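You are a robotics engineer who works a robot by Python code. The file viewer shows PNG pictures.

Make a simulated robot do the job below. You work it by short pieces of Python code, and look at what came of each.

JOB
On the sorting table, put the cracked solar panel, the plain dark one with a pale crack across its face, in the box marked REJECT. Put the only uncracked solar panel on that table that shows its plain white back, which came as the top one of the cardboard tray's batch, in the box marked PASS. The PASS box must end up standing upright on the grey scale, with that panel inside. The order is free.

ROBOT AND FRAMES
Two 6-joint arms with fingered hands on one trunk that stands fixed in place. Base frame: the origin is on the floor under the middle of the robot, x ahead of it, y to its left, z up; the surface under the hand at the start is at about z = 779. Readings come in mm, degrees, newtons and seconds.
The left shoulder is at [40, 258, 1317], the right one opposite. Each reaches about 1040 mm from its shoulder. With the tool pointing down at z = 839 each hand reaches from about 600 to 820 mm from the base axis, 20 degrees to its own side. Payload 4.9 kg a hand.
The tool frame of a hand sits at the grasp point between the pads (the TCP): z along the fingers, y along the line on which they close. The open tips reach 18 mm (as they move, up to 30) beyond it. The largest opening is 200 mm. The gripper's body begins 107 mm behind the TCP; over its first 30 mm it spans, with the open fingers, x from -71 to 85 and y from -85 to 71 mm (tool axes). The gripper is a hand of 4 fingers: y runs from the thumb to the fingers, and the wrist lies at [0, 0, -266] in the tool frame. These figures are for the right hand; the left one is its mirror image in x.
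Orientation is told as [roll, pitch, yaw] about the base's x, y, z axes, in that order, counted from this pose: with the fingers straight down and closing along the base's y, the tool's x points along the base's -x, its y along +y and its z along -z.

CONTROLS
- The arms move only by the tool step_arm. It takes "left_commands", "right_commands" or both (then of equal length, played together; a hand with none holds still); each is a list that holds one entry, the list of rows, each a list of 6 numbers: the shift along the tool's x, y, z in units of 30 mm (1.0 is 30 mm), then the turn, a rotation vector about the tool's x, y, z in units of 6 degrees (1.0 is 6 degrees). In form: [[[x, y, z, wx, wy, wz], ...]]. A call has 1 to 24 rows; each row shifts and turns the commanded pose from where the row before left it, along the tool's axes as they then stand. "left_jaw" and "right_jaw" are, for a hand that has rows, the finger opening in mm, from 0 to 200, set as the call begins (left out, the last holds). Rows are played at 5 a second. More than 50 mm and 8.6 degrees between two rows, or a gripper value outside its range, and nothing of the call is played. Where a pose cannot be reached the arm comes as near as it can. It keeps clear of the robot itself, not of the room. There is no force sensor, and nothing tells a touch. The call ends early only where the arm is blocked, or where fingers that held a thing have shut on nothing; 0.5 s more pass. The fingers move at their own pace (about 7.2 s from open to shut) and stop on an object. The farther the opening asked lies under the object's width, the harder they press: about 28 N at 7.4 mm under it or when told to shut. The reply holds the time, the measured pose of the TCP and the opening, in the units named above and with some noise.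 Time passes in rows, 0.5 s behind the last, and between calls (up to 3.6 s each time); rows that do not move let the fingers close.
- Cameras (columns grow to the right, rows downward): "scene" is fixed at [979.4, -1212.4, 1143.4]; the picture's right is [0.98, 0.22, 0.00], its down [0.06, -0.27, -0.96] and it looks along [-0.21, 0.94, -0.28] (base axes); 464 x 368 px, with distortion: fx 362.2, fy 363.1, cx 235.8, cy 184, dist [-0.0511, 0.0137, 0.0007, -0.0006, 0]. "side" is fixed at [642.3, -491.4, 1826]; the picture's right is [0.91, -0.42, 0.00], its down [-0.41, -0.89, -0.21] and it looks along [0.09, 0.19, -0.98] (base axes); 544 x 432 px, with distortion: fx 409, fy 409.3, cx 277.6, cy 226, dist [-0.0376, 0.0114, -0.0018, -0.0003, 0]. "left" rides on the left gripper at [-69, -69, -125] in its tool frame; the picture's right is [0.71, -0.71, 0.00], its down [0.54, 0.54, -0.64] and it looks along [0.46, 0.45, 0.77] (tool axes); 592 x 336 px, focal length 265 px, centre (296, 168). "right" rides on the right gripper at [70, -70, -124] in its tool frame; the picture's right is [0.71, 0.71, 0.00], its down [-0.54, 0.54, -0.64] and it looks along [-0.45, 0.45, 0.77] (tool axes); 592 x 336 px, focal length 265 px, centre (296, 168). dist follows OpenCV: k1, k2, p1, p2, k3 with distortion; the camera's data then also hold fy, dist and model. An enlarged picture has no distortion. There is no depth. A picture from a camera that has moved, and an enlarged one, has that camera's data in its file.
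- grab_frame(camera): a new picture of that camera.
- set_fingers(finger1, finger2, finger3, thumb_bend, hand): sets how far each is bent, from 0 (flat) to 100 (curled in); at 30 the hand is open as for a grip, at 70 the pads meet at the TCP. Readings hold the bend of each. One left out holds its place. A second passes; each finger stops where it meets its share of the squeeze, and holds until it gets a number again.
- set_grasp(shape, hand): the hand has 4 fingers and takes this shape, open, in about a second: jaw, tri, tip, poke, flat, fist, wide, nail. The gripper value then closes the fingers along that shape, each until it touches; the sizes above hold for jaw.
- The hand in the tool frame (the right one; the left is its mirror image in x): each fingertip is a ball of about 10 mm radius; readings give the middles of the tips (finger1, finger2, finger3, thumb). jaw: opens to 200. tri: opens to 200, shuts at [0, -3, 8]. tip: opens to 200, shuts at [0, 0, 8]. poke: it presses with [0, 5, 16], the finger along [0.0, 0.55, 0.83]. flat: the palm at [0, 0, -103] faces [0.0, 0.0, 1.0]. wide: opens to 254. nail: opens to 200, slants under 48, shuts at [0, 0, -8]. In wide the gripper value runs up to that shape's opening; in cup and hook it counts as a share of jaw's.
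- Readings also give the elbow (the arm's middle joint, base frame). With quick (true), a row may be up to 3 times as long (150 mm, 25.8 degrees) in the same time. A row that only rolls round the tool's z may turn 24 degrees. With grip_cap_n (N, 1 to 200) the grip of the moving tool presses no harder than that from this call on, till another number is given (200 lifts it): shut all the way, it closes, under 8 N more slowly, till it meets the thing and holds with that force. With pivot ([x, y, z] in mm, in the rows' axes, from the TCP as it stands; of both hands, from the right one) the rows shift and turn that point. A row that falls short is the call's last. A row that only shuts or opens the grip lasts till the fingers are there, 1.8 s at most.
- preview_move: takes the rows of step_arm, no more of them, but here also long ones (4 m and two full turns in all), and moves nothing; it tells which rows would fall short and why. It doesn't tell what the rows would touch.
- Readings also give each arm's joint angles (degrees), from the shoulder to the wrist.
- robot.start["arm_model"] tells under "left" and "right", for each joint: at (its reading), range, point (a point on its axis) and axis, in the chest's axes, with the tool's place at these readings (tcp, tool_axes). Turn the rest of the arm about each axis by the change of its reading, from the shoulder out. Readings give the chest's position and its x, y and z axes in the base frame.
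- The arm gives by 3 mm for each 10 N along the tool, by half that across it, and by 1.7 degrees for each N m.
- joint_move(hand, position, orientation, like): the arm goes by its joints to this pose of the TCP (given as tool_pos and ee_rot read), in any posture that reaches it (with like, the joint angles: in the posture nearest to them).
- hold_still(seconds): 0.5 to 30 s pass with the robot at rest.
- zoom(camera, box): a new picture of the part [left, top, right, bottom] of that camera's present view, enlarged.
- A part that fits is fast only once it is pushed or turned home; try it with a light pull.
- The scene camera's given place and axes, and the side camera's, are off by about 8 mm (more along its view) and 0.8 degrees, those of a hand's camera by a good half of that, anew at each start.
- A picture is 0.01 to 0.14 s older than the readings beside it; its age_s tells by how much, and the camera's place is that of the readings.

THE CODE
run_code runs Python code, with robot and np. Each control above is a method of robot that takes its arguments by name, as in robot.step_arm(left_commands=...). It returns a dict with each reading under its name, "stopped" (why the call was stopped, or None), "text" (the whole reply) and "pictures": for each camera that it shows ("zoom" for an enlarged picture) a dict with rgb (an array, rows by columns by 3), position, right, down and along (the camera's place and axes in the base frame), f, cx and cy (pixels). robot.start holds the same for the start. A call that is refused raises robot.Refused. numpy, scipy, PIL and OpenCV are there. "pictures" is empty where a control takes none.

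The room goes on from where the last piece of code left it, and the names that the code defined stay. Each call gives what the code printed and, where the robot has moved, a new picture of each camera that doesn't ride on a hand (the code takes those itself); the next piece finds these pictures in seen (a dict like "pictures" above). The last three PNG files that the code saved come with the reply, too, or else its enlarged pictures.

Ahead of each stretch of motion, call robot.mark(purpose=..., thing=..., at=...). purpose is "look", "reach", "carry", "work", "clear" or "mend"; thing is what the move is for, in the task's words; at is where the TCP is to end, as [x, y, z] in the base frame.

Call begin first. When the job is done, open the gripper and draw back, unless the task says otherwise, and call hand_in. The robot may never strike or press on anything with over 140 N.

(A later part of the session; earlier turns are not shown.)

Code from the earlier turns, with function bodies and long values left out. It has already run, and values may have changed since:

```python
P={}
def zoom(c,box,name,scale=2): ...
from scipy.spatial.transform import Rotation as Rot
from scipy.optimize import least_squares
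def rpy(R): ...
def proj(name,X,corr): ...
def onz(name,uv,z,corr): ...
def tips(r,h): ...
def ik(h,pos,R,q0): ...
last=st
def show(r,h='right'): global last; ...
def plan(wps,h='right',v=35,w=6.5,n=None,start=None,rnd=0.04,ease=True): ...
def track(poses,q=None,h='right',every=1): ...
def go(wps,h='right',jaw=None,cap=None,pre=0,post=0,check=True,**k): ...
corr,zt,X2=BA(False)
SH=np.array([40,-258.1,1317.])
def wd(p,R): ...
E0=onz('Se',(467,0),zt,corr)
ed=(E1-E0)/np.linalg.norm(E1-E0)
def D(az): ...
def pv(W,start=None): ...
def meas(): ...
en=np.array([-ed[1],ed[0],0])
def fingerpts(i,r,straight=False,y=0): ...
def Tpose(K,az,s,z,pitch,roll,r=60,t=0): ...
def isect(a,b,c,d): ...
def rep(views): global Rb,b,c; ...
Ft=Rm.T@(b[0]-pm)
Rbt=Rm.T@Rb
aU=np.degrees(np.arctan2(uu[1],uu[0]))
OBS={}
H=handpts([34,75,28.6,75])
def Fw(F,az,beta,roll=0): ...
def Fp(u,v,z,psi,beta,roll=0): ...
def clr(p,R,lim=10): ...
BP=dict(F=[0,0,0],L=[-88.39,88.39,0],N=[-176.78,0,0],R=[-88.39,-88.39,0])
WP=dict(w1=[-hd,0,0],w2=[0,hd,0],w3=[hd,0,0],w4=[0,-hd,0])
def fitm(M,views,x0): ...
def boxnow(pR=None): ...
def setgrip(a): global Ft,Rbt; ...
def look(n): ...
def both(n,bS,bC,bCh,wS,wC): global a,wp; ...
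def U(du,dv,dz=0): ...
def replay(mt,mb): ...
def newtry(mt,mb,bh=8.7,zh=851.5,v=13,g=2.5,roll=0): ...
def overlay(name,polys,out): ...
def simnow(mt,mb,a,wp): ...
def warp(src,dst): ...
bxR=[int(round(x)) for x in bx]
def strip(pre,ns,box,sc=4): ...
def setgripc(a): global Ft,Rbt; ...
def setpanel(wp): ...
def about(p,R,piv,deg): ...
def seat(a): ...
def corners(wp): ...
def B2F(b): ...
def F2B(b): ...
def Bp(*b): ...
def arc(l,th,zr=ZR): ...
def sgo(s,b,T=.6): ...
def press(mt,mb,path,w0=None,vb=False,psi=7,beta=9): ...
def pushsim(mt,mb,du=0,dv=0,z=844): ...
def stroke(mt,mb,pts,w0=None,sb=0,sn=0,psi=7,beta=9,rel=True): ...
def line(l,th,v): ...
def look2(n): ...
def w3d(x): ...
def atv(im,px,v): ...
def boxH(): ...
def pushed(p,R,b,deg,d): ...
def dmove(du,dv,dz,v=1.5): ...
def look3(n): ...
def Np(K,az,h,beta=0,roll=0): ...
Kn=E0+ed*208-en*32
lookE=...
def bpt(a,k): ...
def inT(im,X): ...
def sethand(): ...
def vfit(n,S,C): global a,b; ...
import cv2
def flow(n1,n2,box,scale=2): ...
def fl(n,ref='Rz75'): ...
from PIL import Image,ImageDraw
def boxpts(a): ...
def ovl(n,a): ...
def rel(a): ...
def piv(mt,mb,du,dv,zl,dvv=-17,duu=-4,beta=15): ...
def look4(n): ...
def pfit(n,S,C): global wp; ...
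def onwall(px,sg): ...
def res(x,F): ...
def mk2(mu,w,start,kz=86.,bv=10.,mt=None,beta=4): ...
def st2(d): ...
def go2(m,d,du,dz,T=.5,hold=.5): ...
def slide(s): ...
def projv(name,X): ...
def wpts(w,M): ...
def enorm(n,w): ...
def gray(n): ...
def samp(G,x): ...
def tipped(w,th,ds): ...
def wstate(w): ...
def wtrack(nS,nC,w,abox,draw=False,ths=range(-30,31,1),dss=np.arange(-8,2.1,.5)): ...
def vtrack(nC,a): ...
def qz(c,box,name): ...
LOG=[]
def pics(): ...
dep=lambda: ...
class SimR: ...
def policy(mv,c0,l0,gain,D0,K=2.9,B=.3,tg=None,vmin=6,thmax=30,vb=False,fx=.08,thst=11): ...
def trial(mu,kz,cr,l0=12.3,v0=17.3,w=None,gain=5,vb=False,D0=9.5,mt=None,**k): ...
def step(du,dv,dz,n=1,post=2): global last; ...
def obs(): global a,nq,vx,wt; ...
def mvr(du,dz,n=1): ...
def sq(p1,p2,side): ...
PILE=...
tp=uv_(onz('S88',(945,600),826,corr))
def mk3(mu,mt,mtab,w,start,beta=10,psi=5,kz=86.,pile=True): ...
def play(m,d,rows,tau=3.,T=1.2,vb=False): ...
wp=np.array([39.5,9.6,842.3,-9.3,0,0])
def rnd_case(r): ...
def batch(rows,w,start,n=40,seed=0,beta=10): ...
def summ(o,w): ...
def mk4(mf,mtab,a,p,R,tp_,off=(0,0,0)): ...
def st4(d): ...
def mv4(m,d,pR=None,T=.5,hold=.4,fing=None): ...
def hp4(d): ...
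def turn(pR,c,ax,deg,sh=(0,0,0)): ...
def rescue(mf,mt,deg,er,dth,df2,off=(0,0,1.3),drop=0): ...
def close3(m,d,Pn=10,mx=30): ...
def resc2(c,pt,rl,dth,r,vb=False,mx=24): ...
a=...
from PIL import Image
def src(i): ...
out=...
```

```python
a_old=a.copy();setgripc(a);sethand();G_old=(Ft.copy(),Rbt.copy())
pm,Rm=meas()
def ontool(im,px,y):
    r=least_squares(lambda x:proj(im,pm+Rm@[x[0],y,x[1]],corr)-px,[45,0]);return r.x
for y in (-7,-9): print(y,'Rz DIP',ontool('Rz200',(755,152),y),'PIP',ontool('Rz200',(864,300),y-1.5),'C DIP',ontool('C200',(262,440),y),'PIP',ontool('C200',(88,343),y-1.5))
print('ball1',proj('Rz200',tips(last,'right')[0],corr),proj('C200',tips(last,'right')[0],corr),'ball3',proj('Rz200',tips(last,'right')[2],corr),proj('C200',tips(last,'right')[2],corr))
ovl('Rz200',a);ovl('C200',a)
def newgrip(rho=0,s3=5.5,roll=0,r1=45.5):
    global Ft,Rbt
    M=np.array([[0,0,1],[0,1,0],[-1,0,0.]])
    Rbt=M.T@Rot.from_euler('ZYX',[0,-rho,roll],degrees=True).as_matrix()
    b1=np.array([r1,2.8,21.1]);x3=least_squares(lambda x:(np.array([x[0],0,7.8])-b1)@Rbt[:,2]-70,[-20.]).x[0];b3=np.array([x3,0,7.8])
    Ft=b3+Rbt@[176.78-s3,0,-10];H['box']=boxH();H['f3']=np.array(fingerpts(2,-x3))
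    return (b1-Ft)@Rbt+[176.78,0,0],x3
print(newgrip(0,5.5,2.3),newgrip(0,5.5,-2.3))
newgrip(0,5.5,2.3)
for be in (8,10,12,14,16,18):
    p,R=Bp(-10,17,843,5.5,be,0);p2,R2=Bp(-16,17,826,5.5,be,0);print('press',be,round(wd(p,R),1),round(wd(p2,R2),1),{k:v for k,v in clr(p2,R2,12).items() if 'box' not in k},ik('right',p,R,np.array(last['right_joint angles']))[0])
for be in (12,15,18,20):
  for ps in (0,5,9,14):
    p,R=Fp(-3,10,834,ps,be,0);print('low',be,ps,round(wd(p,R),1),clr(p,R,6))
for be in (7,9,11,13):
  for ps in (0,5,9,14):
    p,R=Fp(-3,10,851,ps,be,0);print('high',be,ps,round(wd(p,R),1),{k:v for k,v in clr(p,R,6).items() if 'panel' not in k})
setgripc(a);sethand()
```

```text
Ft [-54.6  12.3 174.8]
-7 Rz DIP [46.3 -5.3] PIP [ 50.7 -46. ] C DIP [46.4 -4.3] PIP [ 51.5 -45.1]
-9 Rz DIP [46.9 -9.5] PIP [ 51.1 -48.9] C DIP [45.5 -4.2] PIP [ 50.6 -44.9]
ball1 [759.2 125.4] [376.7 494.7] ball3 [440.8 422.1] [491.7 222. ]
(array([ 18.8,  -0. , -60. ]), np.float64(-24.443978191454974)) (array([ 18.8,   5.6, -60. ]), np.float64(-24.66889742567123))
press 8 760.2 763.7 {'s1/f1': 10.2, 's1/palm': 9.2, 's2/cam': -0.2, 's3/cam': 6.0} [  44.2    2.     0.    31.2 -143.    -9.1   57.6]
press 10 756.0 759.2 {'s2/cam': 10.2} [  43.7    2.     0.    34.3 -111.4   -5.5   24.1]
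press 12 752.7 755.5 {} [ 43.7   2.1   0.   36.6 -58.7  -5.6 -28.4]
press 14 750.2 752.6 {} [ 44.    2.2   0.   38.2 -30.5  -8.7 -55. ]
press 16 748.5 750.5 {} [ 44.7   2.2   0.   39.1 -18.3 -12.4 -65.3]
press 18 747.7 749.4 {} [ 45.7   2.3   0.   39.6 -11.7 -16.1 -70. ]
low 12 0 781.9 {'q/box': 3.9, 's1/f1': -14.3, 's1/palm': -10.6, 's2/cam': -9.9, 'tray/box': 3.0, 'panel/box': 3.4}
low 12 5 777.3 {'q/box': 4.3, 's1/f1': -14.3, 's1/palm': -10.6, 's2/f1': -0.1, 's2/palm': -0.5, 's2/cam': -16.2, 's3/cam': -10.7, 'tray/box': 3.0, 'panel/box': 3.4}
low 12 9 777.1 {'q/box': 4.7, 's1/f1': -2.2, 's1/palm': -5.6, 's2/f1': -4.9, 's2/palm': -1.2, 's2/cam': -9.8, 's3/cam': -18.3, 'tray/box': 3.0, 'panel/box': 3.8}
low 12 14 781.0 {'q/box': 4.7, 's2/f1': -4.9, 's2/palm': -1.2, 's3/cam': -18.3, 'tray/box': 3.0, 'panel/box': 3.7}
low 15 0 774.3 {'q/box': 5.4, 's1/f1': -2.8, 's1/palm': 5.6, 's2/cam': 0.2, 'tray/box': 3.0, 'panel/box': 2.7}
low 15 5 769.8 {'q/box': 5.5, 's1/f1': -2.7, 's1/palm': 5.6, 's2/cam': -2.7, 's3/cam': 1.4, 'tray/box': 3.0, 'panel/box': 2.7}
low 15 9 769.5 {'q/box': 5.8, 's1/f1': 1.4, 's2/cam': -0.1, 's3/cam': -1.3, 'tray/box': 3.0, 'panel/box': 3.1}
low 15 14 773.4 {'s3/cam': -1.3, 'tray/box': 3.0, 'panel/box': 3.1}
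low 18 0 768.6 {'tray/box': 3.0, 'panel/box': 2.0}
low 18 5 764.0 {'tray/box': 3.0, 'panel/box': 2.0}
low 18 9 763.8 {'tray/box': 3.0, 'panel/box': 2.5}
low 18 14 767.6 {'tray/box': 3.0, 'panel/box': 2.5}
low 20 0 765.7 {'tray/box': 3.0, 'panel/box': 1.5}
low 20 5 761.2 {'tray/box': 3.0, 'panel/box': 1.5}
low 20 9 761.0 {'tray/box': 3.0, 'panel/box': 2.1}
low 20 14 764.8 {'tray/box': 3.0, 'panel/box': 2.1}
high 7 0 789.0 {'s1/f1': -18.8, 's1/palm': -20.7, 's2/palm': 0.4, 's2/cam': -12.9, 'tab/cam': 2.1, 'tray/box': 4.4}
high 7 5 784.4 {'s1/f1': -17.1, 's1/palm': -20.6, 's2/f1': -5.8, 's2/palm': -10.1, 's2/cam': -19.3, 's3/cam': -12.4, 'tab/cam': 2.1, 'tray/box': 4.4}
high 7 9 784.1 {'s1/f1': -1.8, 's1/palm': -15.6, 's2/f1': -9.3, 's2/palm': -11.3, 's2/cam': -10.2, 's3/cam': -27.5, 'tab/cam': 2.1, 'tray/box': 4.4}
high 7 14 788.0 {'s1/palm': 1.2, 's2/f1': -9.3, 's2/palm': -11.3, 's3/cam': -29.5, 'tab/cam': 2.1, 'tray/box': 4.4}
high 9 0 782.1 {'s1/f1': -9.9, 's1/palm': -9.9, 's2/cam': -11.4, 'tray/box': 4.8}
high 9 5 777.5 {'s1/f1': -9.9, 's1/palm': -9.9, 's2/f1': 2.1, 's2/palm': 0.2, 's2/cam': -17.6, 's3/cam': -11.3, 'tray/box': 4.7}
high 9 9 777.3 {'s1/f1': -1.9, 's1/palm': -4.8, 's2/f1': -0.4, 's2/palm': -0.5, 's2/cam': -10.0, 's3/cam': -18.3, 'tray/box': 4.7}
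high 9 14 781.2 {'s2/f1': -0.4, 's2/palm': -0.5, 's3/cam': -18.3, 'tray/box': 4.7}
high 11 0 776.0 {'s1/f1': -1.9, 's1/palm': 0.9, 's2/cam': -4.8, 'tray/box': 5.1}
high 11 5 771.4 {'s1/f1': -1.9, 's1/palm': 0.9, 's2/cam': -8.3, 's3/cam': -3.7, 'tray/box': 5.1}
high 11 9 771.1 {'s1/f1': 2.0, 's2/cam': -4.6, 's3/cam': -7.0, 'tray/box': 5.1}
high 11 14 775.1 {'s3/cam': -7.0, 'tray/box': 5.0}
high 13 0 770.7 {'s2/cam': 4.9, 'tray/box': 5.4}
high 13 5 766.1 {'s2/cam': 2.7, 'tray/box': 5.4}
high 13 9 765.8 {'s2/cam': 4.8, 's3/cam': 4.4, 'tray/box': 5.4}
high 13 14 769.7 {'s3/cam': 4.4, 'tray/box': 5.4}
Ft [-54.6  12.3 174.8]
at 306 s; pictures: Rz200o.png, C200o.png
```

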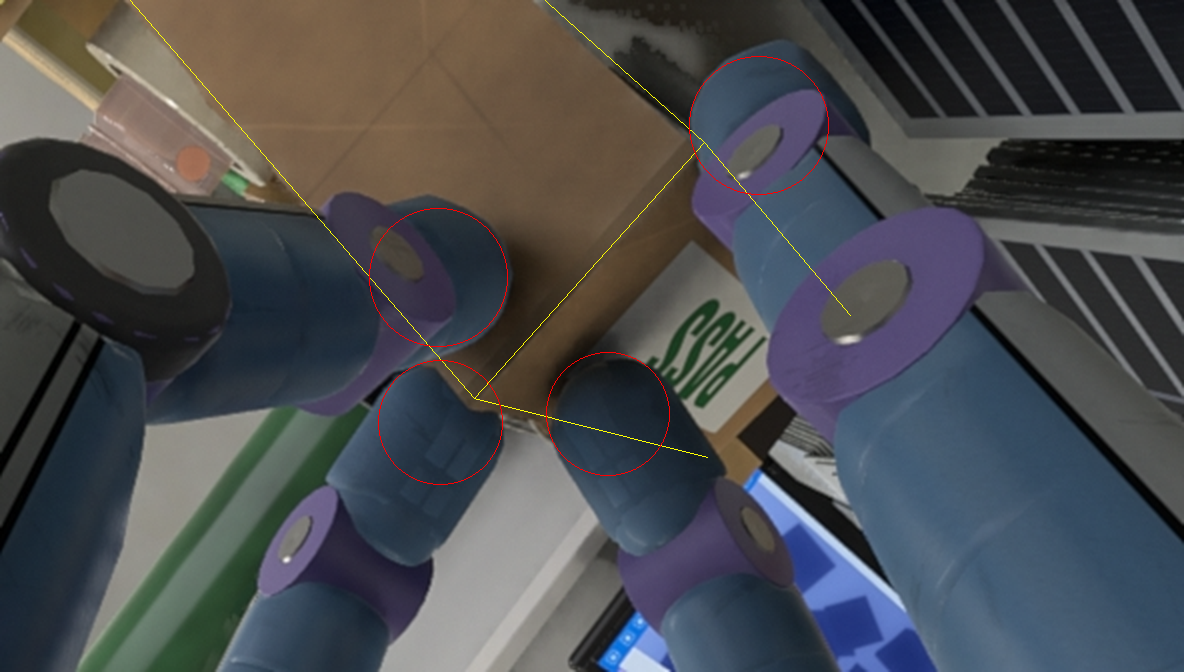

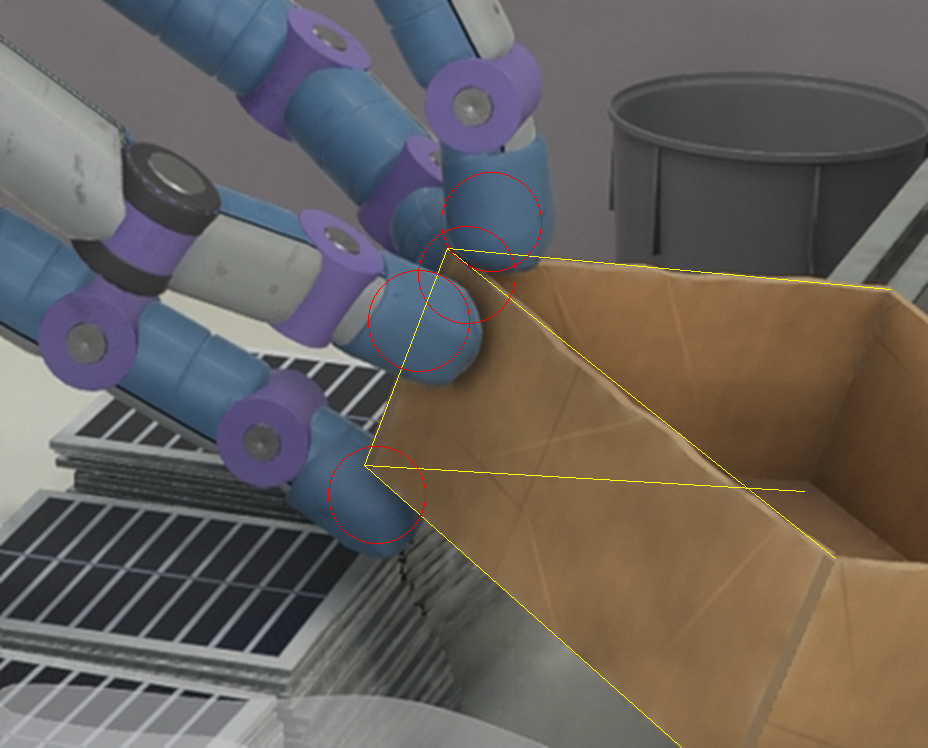

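```python
q0=np.array([-55,30,0,130,-45,-45,20.])
for s_ in (208,240,270,300):
  for az_ in (-35,-29,-22):
    K=E0+ed*s_-en*37;K[2]=778.4;out=[]
    Ft,Rbt=G_old;L=[Np(K,az_,25,-2),Np(K,az_,0)]
    newgrip(0,5.5,2.3);L+=[Np(K,az_,-6),Np(K,az_,3),Np(K+25*D(az_),az_,40)]
    for p,R in L:
        q,e=ik('right',p,R,q0);out.append('%s%s'%(q[[0,1,3,4,5,6]].round().astype(int).tolist(),'' if e<.5 else '!%.0f'%e))
    print(s_,K[:2].round(),az_,*out)
setgripc(a);sethand()
```

```text
208 [ 300. -376.] -35 [-58, -16, 123, -111, -35, 42] [-57, -14, 121, -107, -36, 40] [-51, -7, 107, -123, -54, 64] [-52, -7, 109, -123, -53, 63] [-53, -5, 115, -117, -48, 55]
208 [ 300. -376.] -29 [-60, -9, 124, -111, -34, 45] [-59, -8, 121, -107, -34, 43] [-53, -2, 107, -126, -52, 68] [-54, -2, 109, -125, -51, 67] [-55, 0, 116, -119, -47, 59]
208 [ 300. -376.] -22 [-63, 0, 124, -110, -33, 49] [-61, 0, 122, -108, -33, 47] [-55, 4, 107, -129, -50, 74] [-56, 4, 109, -128, -50, 72] [-57, 7, 116, -121, -46, 64]
240 [ 291. -407.] -35 [-59, -6, 124, -98, -41, 40] [-57, -5, 121, -95, -41, 39] [-52, -1, 107, -116, -56, 63] [-53, -1, 109, -115, -55, 62] [-54, 2, 116, -108, -52, 54]
240 [ 291. -407.] -29 [-61, 1, 124, -98, -40, 43] [-60, 1, 121, -96, -40, 42] [-54, 4, 107, -118, -54, 68] [-55, 4, 109, -118, -53, 67] [-56, 8, 116, -109, -51, 58]
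240 [ 291. -407.] -22 [-64, 10, 124, -98, -40, 49] [-62, 10, 121, -97, -39, 48] [-56, 10, 107, -122, -53, 74] [-57, 10, 109, -121, -53, 72] [-58, 15, 115, -112, -50, 64]
270 [ 284. -436.] -35 [-60, 3, 124, -88, -47, 41] [-58, 3, 121, -86, -46, 40] [-53, 5, 107, -109, -58, 64] [-54, 5, 109, -108, -58, 63] [-55, 10, 116, -100, -56, 55]
270 [ 284. -436.] -29 [-63, 10, 124, -89, -47, 45] [-61, 10, 121, -88, -45, 44] [-55, 10, 107, -112, -57, 69] [-56, 10, 109, -111, -56, 67] [-57, 15, 115, -102, -55, 59]
270 [ 284. -436.] -22 [-66, 20, 124, -89, -47, 52] [-64, 18, 121, -90, -45, 51] [-57, 15, 106, -115, -56, 75] [-58, 16, 108, -114, -56, 73] [-59, 22, 115, -104, -55, 65]
300 [ 276. -465.] -35 [-62, 12, 124, -79, -54, 44] [-60, 12, 121, -79, -52, 43] [-54, 11, 107, -103, -61, 65] [-55, 11, 109, -102, -61, 64] [-57, 17, 115, -92, -61, 57]
300 [ 276. -465.] -29 [-65, 20, 124, -81, -54, 49] [-63, 18, 121, -81, -51, 48] [-56, 15, 106, -106, -60, 70] [-57, 16, 108, -105, -60, 69] [-59, 22, 115, -95, -60, 62]
300 [ 276. -465.] -22 [-66, 26, 122, -84, -53, 56]!8 [-65, 27, 120, -83, -51, 55] [-58, 21, 105, -110, -59, 76] [-59, 22, 107, -108, -60, 75] [-61, 28, 114, -97, -60, 68]
Ft [-54.6  12.3 174.8]
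at 306 s; pictures: none, as the robot has not moved
```

```python
ks_=[k for k in P if k.startswith('Rz') and np.asarray(P[k]['rgb']).shape==(336,592,3) and abs(P[k]['f']-523)<2]
g_=lambda k:np.asarray(P[k]['rgb']).astype(np.uint8)
T1=g_('Rz200')[58:96,358:400]
out=[]
for k in ks_:
    r=cv2.matchTemplate(g_(k)[20:160,300:440],T1,cv2.TM_CCOEFF_NORMED);_,mx,_,loc=cv2.minMaxLoc(r)
    out.append('%s:%d,%d'%(k[2:],2*(loc[0]+300-358),2*(loc[1]+20-58)))
print(*out)
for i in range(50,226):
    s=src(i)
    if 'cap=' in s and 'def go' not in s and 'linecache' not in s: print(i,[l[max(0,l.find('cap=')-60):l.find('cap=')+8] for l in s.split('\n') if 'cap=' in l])
ns=['28','29','56','58','60','61','62','64'];M_=Image.new('RGB',(4*450,2*560))
for i,n in enumerate(ns):
    im=Image.fromarray(g_('Rz'+n)).resize((1184,672),Image.LANCZOS).crop((380,20,830,580));ImageDraw.Draw(im).text((4,4),n);M_.paste(im,(450*(i%4),560*(i//4)))
M_.save('seq.png')
```

```text
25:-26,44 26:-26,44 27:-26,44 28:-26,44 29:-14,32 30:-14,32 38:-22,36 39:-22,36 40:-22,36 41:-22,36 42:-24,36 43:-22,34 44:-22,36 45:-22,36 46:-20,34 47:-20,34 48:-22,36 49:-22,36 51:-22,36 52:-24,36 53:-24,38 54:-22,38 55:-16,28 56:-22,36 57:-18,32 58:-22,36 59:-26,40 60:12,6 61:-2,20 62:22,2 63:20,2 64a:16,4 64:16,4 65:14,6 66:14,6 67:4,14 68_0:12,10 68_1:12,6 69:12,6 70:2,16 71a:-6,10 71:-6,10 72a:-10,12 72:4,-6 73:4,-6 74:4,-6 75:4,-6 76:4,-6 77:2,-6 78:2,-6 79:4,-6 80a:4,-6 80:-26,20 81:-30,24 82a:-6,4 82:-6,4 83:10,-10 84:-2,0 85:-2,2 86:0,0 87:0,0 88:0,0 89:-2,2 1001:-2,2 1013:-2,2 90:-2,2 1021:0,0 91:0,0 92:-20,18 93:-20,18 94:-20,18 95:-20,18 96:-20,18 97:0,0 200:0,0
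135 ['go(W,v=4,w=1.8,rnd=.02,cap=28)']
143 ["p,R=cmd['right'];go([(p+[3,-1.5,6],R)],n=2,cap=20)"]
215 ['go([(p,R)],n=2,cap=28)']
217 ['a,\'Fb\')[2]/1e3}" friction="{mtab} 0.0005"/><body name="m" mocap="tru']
at 306 s; pictures: seq.png
```

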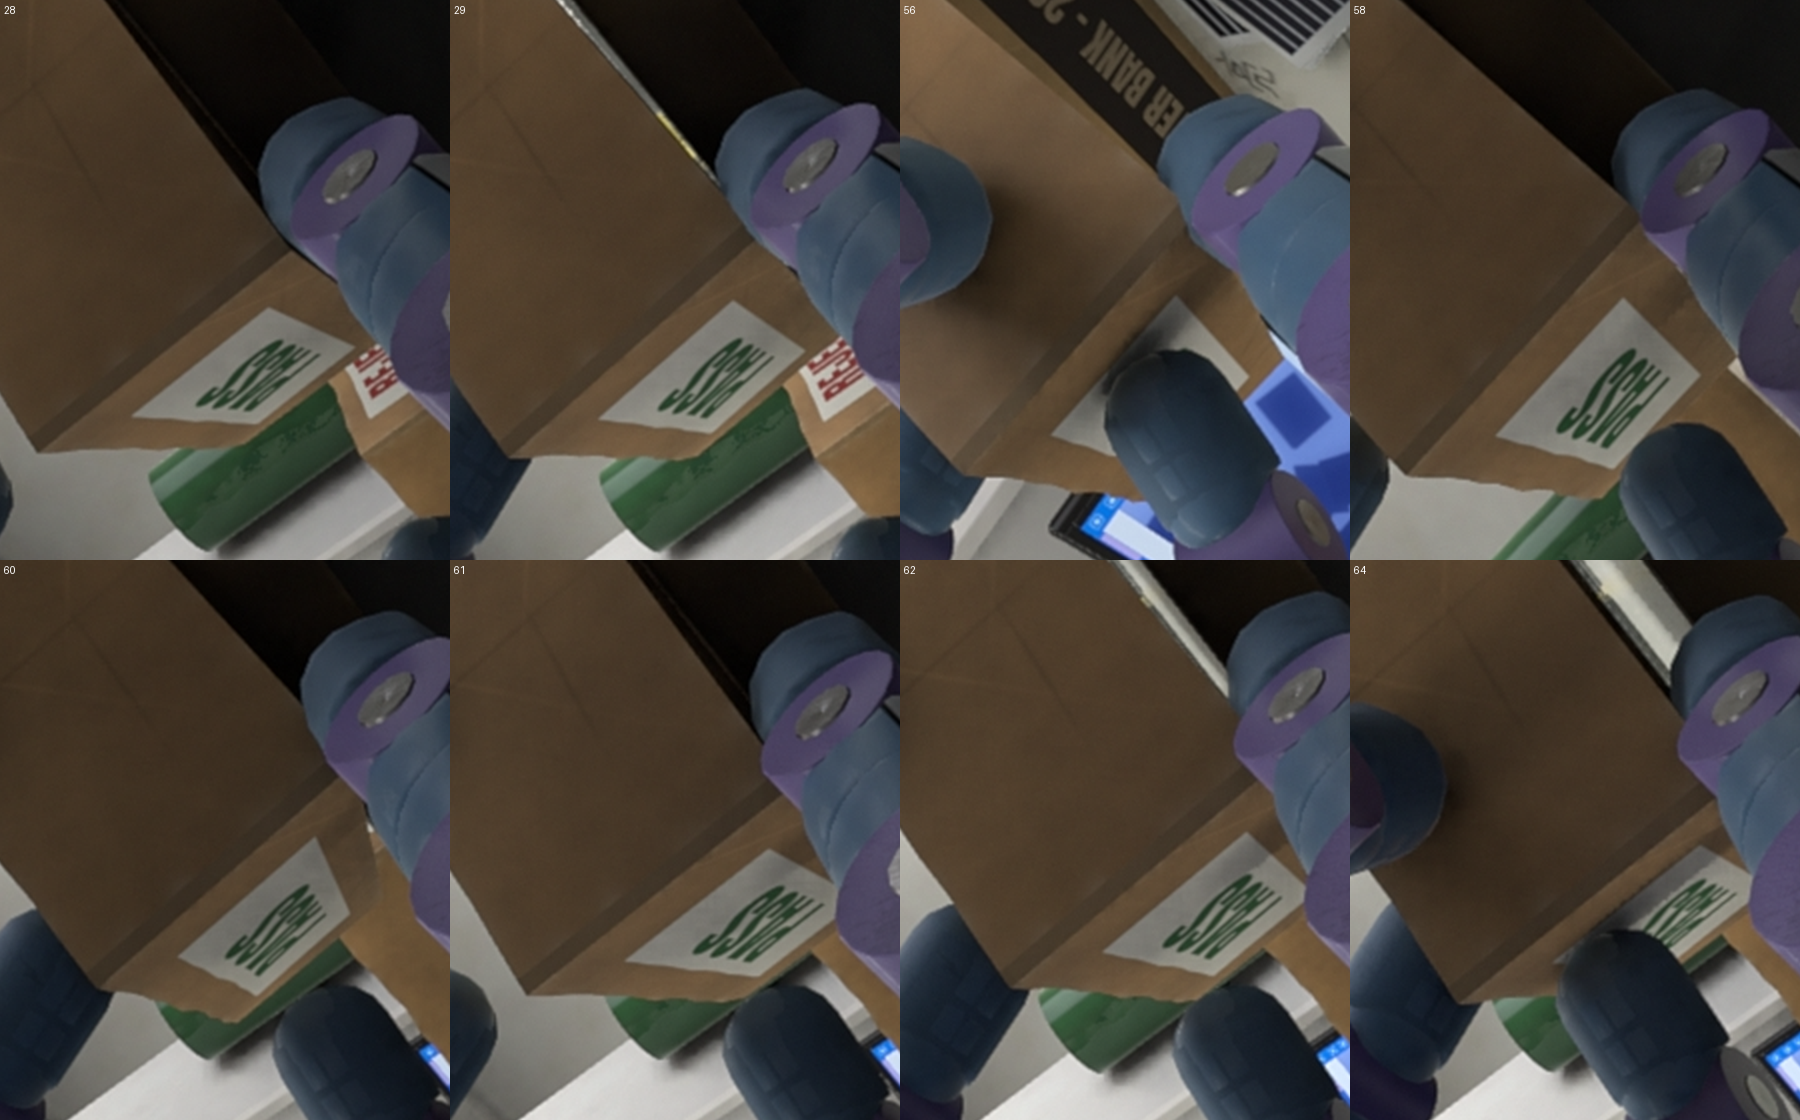

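```python
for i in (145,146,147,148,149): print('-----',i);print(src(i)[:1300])
ns=['62','63','64a','65','66','67','68_0','69'];M_=Image.new('RGB',(4*480,2*560))
for i,n in enumerate(ns):
    im=Image.fromarray(g_('Rz'+n)).resize((1184,672),Image.LANCZOS).crop((350,20,830,580));d=ImageDraw.Draw(im);d.text((4,4),n)
    for q in [(493,446),(712,206)]: d.ellipse([q[0]-352,q[1]-22,q[0]-348,q[1]-18],fill='red')
    M_.paste(im,(480*(i%4),560*(i//4)))
M_.save('seq.png')
ns=['Cp59','Cp60','Cp61','Cp62','Cp63','Cp64'];M_=Image.new('RGB',(3*600,2*500))
for i,n in enumerate(ns):
    im=Image.fromarray(g_(n));im=im.resize((im.width*2,im.height*2),Image.LANCZOS).crop((0,120,600,620));ImageDraw.Draw(im).text((4,4),n);M_.paste(im,(600*(i%3),500*(i//3)))
M_.save('seq2.png')
```

```text
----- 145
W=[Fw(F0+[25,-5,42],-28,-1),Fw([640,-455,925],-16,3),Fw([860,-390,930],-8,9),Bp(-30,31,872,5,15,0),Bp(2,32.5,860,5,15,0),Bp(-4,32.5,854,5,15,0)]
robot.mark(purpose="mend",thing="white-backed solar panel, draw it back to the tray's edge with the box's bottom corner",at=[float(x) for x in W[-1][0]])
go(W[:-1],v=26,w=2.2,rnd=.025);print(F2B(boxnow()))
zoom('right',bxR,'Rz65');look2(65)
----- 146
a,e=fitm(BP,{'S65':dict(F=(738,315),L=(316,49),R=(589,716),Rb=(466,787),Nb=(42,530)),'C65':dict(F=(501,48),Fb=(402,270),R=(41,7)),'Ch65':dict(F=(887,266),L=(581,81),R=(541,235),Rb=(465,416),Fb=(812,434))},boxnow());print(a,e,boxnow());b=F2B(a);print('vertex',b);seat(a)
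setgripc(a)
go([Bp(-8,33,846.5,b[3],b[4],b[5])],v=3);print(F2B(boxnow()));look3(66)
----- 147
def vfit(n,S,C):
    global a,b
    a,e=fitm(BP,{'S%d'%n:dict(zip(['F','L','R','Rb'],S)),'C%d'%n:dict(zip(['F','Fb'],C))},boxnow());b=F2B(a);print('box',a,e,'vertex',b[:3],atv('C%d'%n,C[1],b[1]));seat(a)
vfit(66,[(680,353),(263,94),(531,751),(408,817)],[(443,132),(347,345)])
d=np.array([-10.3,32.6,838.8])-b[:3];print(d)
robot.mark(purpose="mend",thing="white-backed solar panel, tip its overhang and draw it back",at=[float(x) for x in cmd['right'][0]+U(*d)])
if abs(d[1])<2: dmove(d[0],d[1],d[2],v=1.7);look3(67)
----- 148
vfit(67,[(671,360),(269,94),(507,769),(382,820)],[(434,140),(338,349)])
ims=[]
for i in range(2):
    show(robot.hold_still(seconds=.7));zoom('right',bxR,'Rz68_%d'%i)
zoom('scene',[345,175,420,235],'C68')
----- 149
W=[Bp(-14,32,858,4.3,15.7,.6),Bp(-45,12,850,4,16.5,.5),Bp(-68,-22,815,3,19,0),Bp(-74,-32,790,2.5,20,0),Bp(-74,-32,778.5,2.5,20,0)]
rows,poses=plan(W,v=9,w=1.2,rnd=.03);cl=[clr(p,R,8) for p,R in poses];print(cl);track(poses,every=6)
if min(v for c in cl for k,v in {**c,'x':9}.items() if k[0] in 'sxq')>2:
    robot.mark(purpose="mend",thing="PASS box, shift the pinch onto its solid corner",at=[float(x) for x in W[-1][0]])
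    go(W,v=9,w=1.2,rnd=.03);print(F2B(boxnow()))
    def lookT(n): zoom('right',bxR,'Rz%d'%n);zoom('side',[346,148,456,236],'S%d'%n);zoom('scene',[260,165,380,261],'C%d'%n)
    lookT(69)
at 306 s; pictures: seq.png, seq2.png
```

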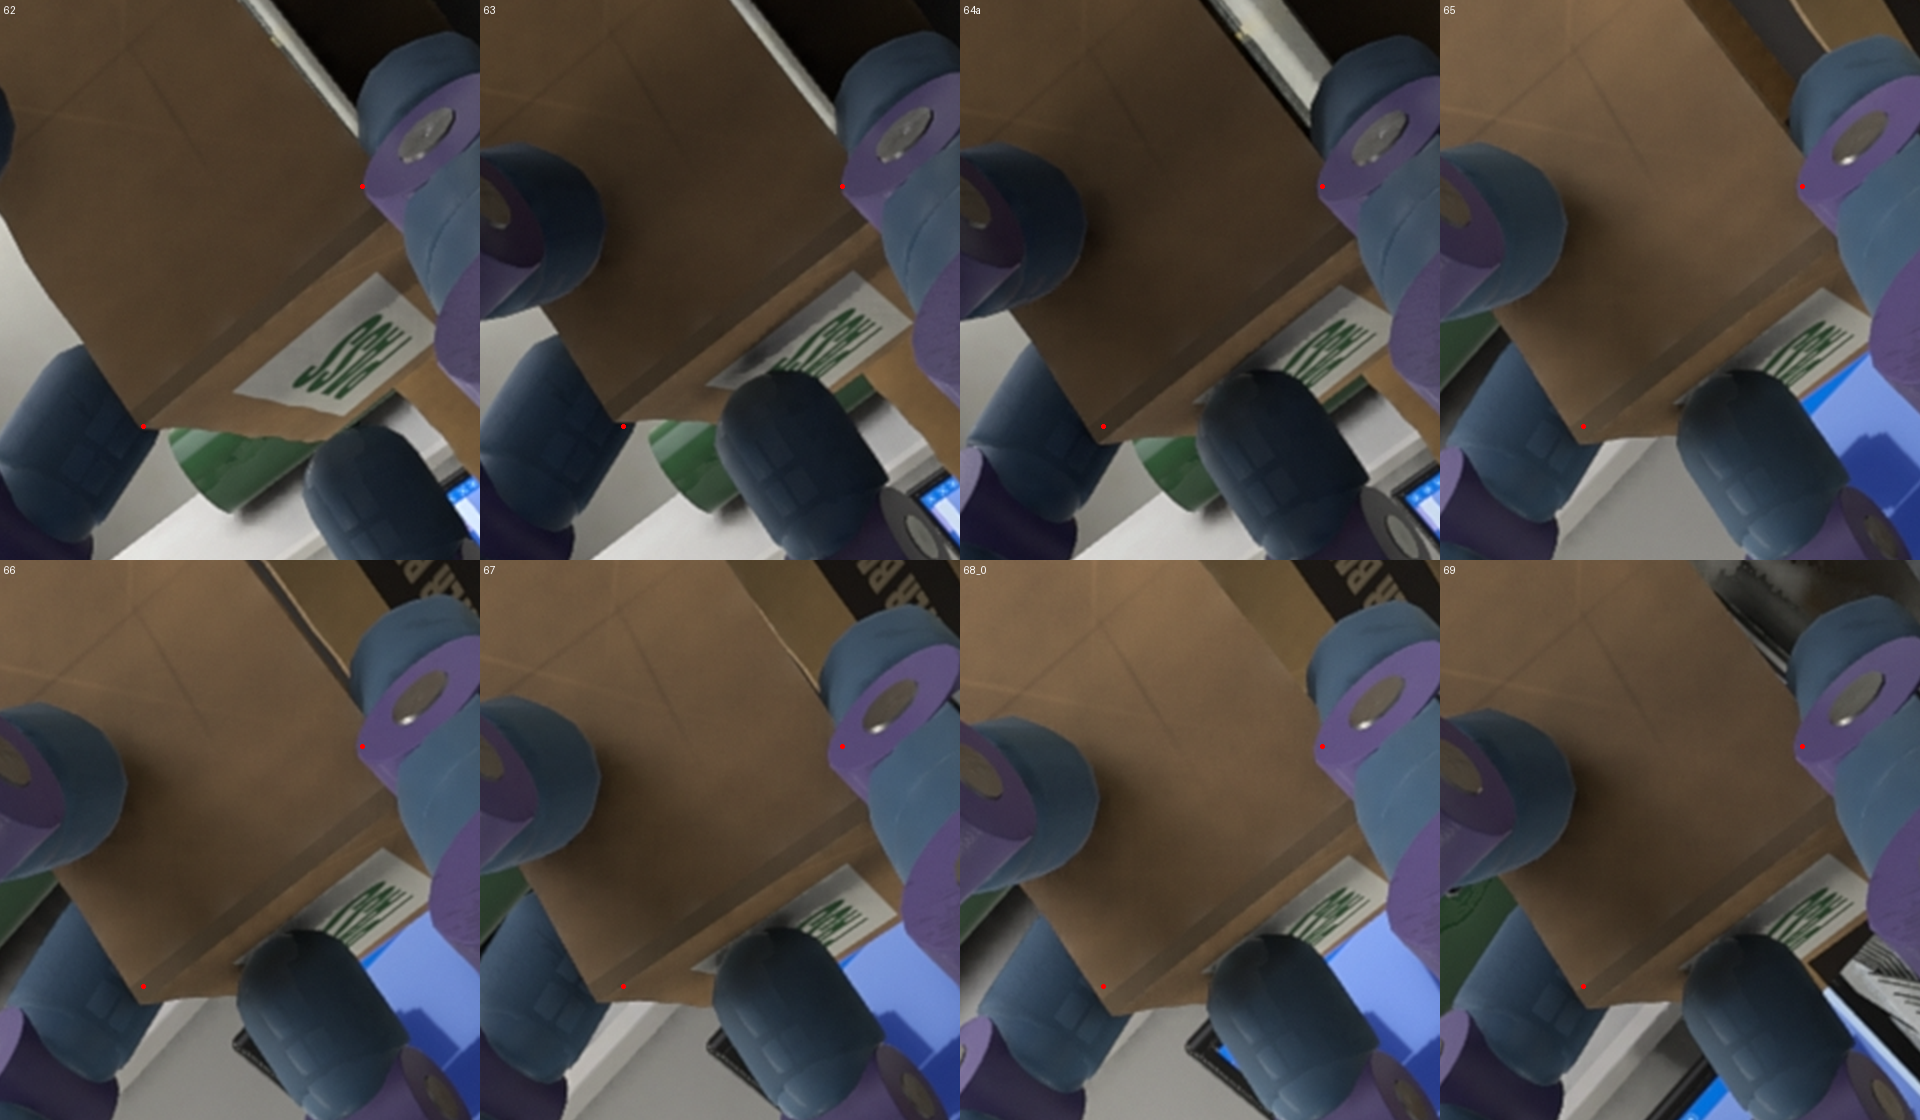

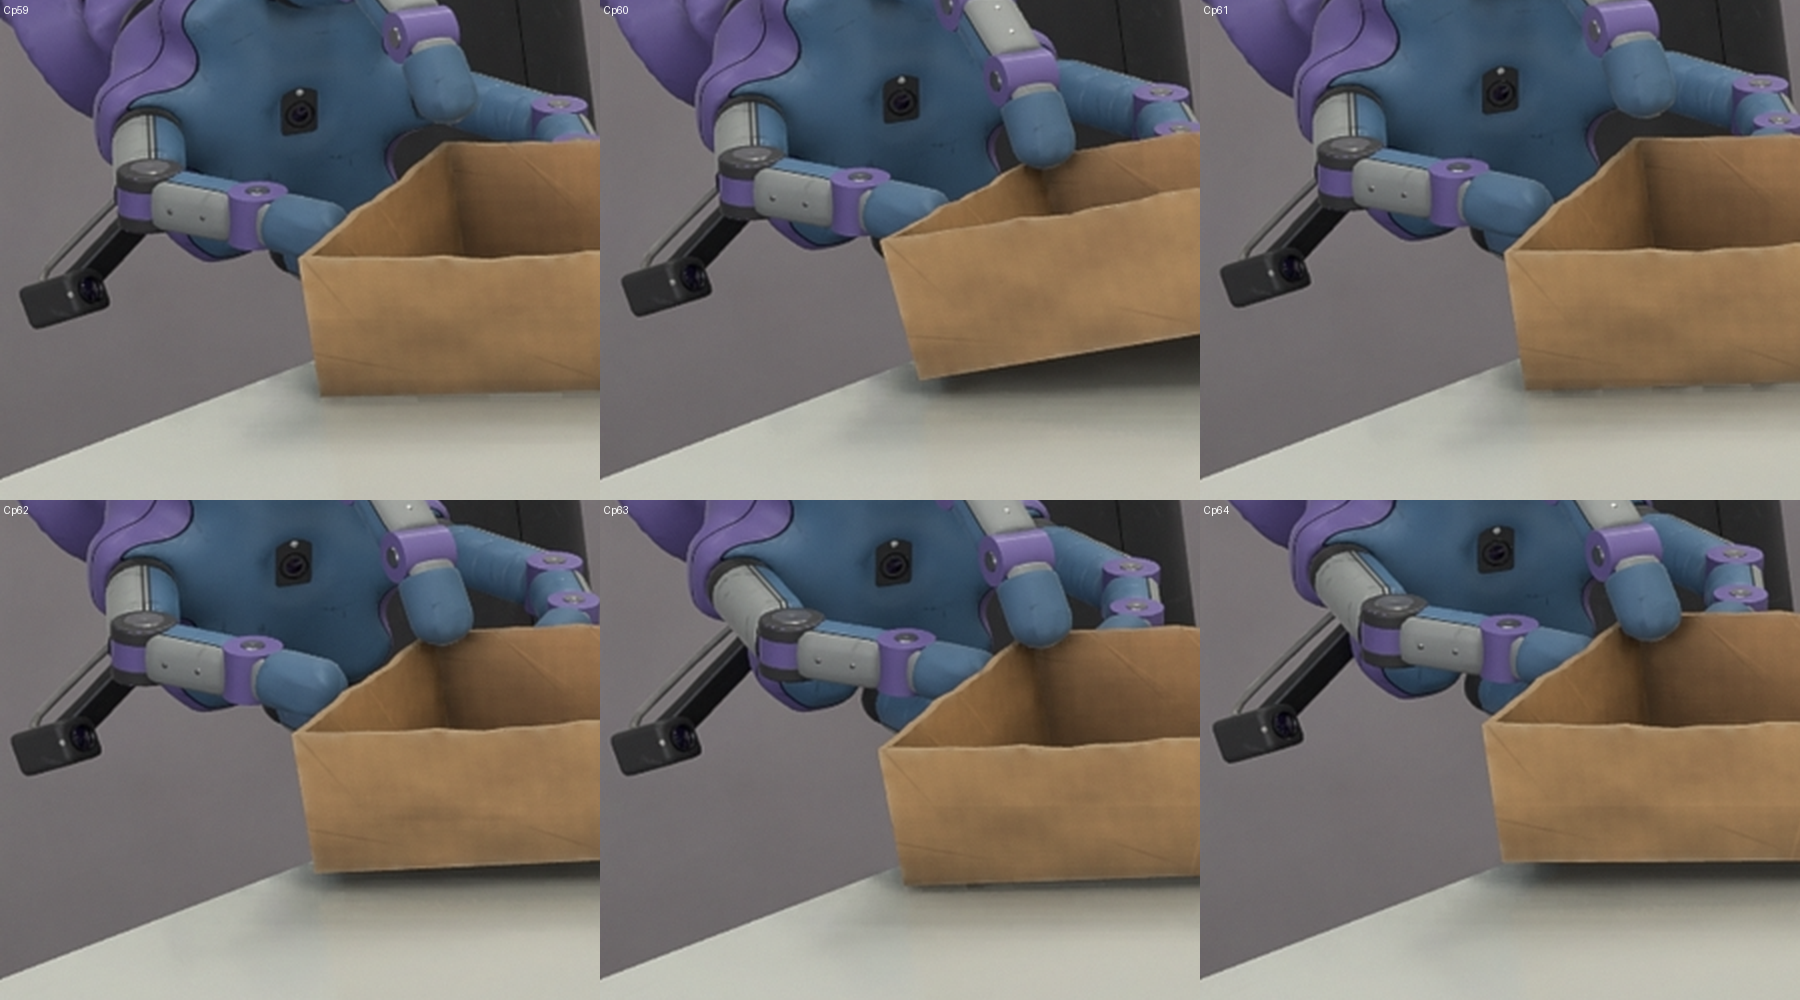

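```python
setgripc(a);sethand();setpanel(wp)
az=-29;Kn=E0+ed*208-en*37;Kn[2]=778.4
W=[Bp(-66,-22,815,8.5,16,-1),Fp(-95,-24,915,7,9,-1),Fw([860,-390,930],-11,4),Fw([660,-445,918],-19,1),Np(Kn+50*D(az),az,50,-1),Np(Kn+2*D(az),az,20,-1)]
rows,poses=plan(W,v=26,w=2.2,rnd=.03);print(len(rows));track(poses,every=4);cl=[clr(p,R,12) for p,R in poses];print(cl);t=pv(W);print(t)
if 'every row' in t and not any(cl[3:]):
    robot.mark(purpose="mend",thing="PASS box, set it on the table's edge to grip it anew",at=[float(x) for x in Np(Kn,az,0)[0]])
    go(W,v=26,w=2.2,rnd=.03);lookE(201)
```

```text
Ft [-54.6  12.3 174.8]
29
0 [ 904.5 -343.7  886.1] [  0.2 -58.9  -7.9] [ 35.1   5.2   0.   58.3   7.4 -40.5 -70.8] 0.0
4 [ 859.2 -337.2  929.6] [  1.5 -66.1 -10.5] [ 24.3   4.8   0.   77.    3.2 -41.8 -65.5] 0.0
8 [ 762.  -345.1  933. ] [  3.9 -69.5 -16.2] [  8.3   5.6   0.   96.8  -2.7 -43.8 -56.8] 0.0
12 [ 660.2 -356.4  930.1] [  6.6 -71.9 -22.6] [ -7.6   6.8   0.  112.1 -11.6 -42.9 -46.4] 0.0
16 [ 559.5 -372.1  919. ] [  7.6 -73.5 -27.7] [-23.6   8.5   0.  122.6 -25.6 -40.5 -31.7] 0.0
20 [ 459.4 -385.5  902.8] [  8.8 -74.9 -33.7] [-39.5   7.8   0.  128.7 -47.5 -37.4 -10.7] 0.0
24 [ 361.4 -392.5  874.3] [ 10.  -76.2 -41.4] [-52.9   0.3   0.  128.7 -77.9 -35.2  16.3] 0.0
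28 [ 295.9 -371.6  838. ] [ 10.5 -76.5 -43.5] [ -60.    -8.5    0.   124.  -107.6  -33.4   41.9] 0.0
[{}, {}, {}, {}, {}, {}, {}, {}, {}, {}, {}, {}, {}, {}, {}, {}, {}, {}, {}, {}, {}, {}, {}, {}, {}, {}, {}, {}, {}]
every row is in reach
t 310.9 stop None pos [386.2, -390.6, 879.3] rot [10.0, -76.1, -39.7] gap 36.3 bend [51.0, 66.0, 67.0, 67.0]
  q [-49.7, 2.5, 0.0, 128.8, -71.1, -35.1, 9.9] tips [[45.3, 2.8, 21.1], [0.4, 19.0, 9.2], [-18.3, 0.2, 6.8], [0.4, -18.0, 7.7]]
  cmd [ 385.7 -391.2  881.7] [  9.7 -75.9 -39.5]
   ["right joints allow a turn about the tool's z of: [160.0, -180.0]"]
t 312.3 stop None pos [297.4, -373.4, 834.7] rot [10.2, -76.5, -43.2] gap 36.7 bend [51.0, 66.0, 67.0, 67.0]
  q [-59.5, -8.1, 0.0, 123.4, -107.3, -33.8, 41.9] tips [[45.3, 2.8, 21.1], [0.4, 19.0, 9.2], [-18.3, 0.2, 6.8], [0.4, -18.0, 7.7]]
  cmd [ 295.9 -371.6  838. ] [ 10.5 -76.5 -43.5]
   ["right joints allow a turn about the tool's z of: [130.0, -210.0]"]
Rz201 (336, 592, 3) 523.0 258.5 233.1
Sp201 (435, 544, 3) 1663.6 714.0 -199.7
Cp201 (374, 464, 3) 1356.6 861.5 97.7
at 312 s; pictures: scene, side, Rz201.png, Sp201.png, Cp201.png
```

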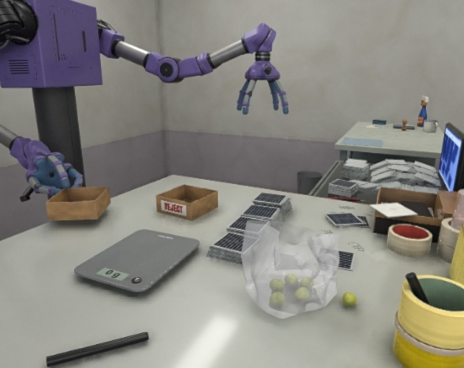

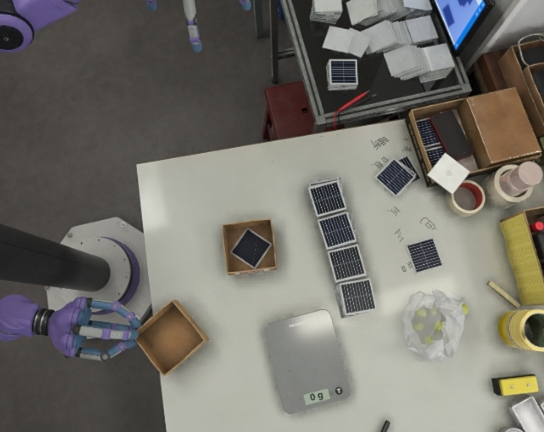

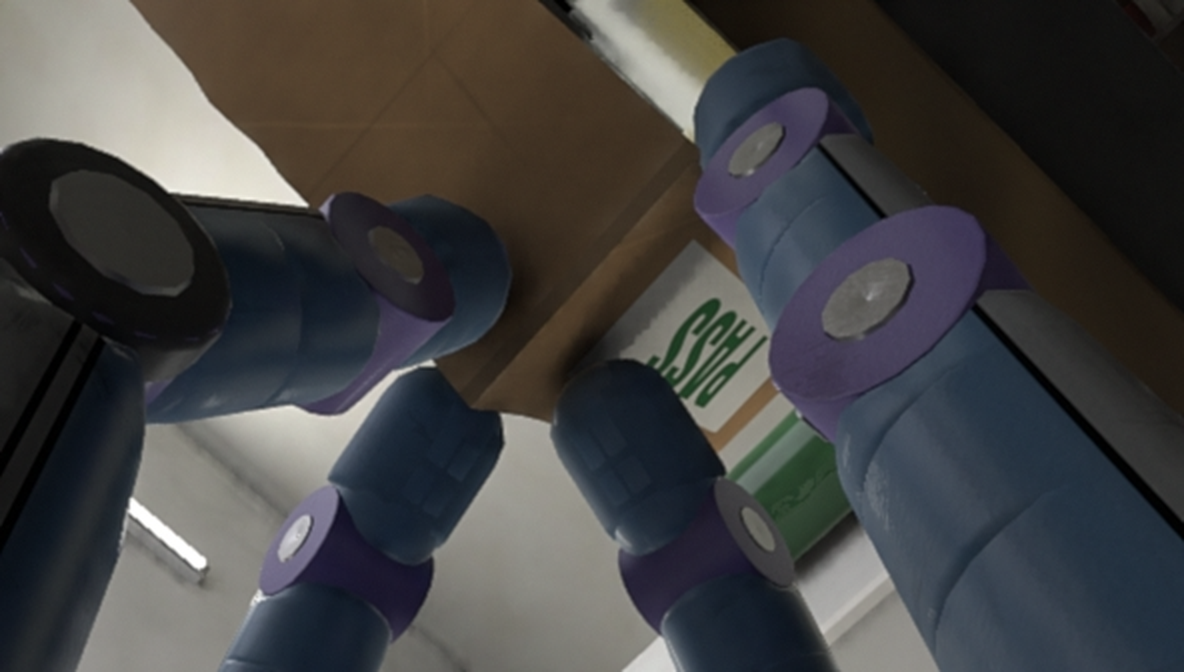

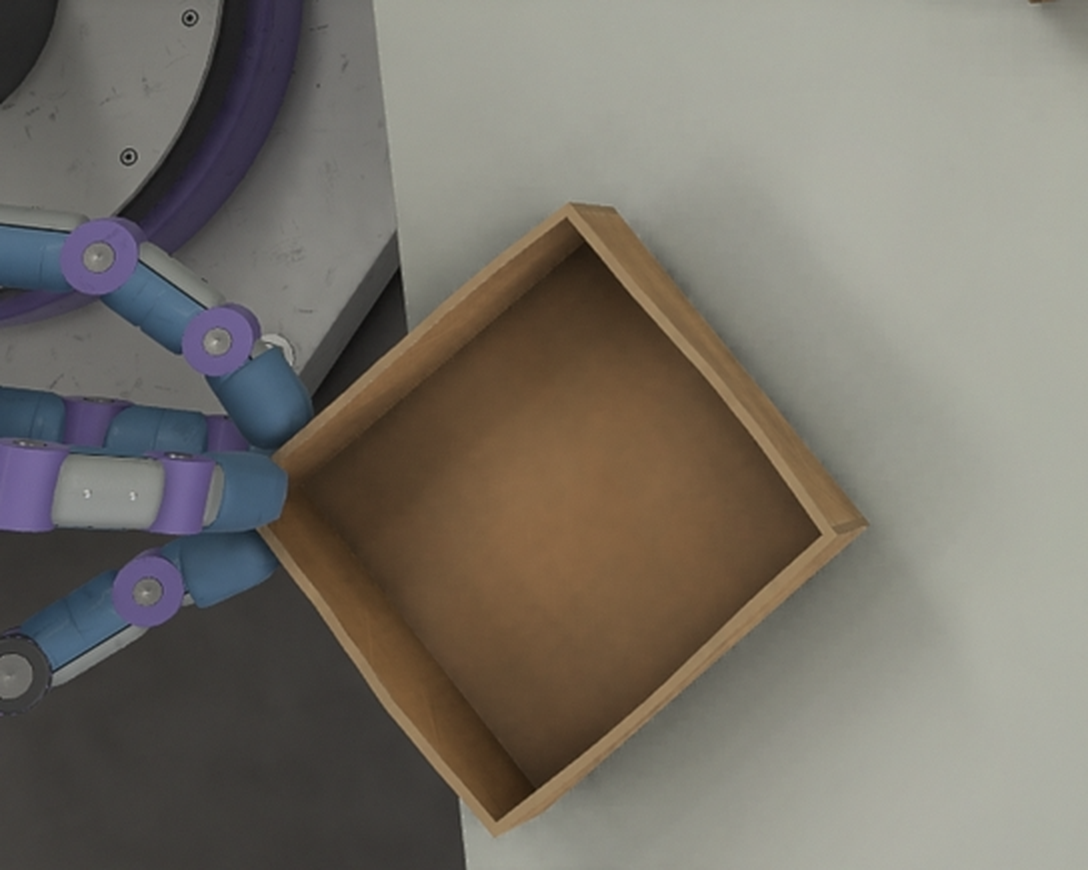

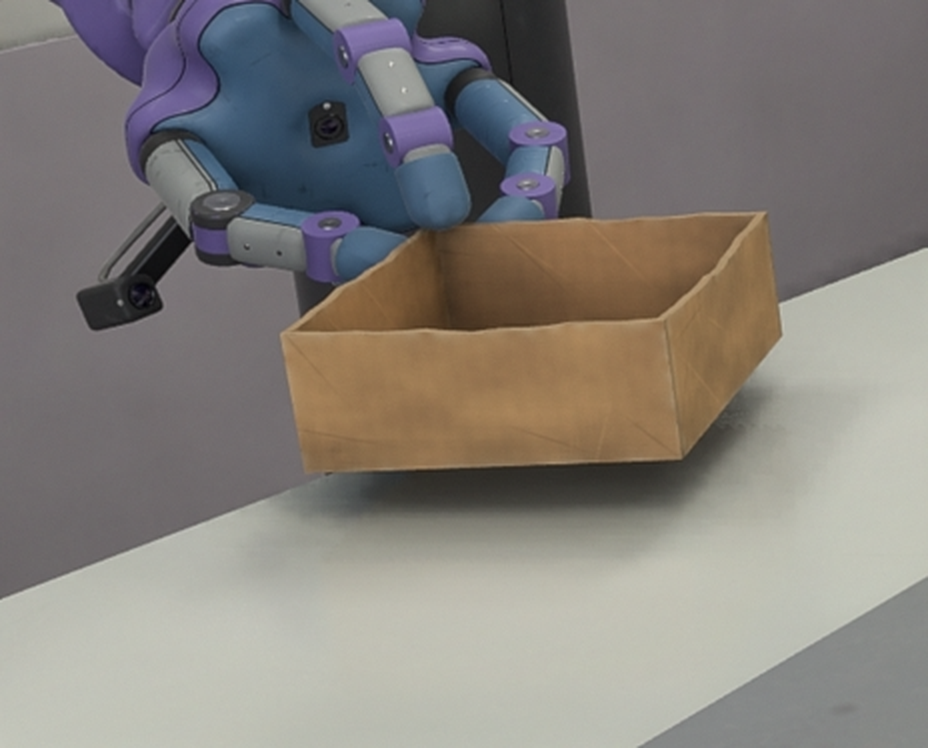

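```python
a,e=fitm(BP,{'Sp201':dict(F=(833,534),L=(569,203),R=(496,837),Fb=(870,523),Lb=(615,207)),'Cp201':dict(F=(665,320),L=(767,211),R=(281,333),Fb=(682,459),Rb=(306,473),Lb=(782,335))},boxnow());print(a,e,boxnow());seat(a);rel(a)
print({k:bpt(a,k) for k in ('Nb','Fb','Lb','Rb')},a[3]+aU,'overhang',(E0-bpt(a,'Nb'))@en,(E0-bpt(a,'Rb'))@en,[(onz('Sp201',p,zt,corr)-E0)@en for p in [(387,130),(466,850)]])
```

```text
[-647.7 -250.8  846.7  -17.1   -1.     0.6] 3.7 [-645.4 -251.2  848.1  -17.4   -1.    -0.1]
[array([  5.5,   6.5, -57.8]), array([  6.2,  21.3, -10.9]), array([6.9, 1.9, 7.3]), array([  1.8, -15.5, -11.6])] side gaps [np.float64(0.663811426823651), np.float64(-0.33687909485195533)]
N,Nb in tool [array([-9.7, -2.4,  2. ]), array([38.8, -3.8, 14.3])] yaw,-rho,roll [  4.8 -14.1  -2.8]
{'Nb': array([ 300.4, -378. ,  793.6]), 'Fb': array([ 455.5, -462.8,  796.7]), 'Lb': array([ 420.4, -342.8,  796.1]), 'Rb': array([ 335.6, -497.9,  794.1])} -28.682712943372685 overhang 35.54966327877267 -29.370328302639145 [np.float64(-0.4881655391368029), np.float64(0.11107411307735368)]
at 312 s; pictures: none, as the robot has not moved
```

```python
setgripc(a);tg=Np(Kn,az,1.0,-.3);print(tg[0],rpy(tg[1]),clr(*tg,15))
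go([tg],v=6,w=1);print(bpt(a,'Nb')[2]+meas()[0][2]-834.7)
robot.mark(purpose="mend",thing="PASS box, grip its corner anew",at=[float(x) for x in tg[0]+[8,-4,-3]])
show(robot.set_fingers(finger2=53,finger3=57,thumb_bend=53,hand='right'))
lookE(202)
```

```text
Ft [-50.   11.1 175.8]
[ 295.8 -369.2  823.9] [  7.1 -75.9 -40.6] {'tab/box': 1.2}
t 313.5 stop None pos [297.6, -370.3, 823.3] rot [6.5, -76.0, -39.7] gap 36.7 bend [51.0, 66.0, 67.0, 67.0]
  q [-58.5, -8.5, 0.0, 121.8, -107.3, -33.7, 41.2] tips [[45.3, 2.8, 21.1], [0.4, 19.0, 9.2], [-18.3, 0.2, 6.8], [0.4, -18.0, 7.7]]
  cmd [ 295.8 -369.2  823.9] [  7.1 -75.9 -40.6]
   ["right joints allow a turn about the tool's z of: [130.0, -210.0]"]
782.1579725169922
t 314.7 stop None pos [297.1, -370.1, 823.2] rot [6.6, -76.0, -39.6] gap 54.8 bend [53.0, 57.0, 57.0, 53.0]
  q [-58.4, -8.5, 0.0, 121.7, -107.3, -33.8, 41.3] tips [[39.8, 3.3, 21.4], [0.9, 43.7, 7.2], [-42.5, 0.3, 7.6], [-0.7, -52.0, 8.3]]
  cmd [ 295.8 -369.2  823.9] [  7.1 -75.9 -40.6]
Rz202 (336, 592, 3) 523.0 258.5 233.1
Sp202 (435, 544, 3) 1663.6 714.0 -199.7
Cp202 (374, 464, 3) 1356.6 861.5 97.7
at 315 s; pictures: scene, side, Rz202.png, Sp202.png, Cp202.png
```

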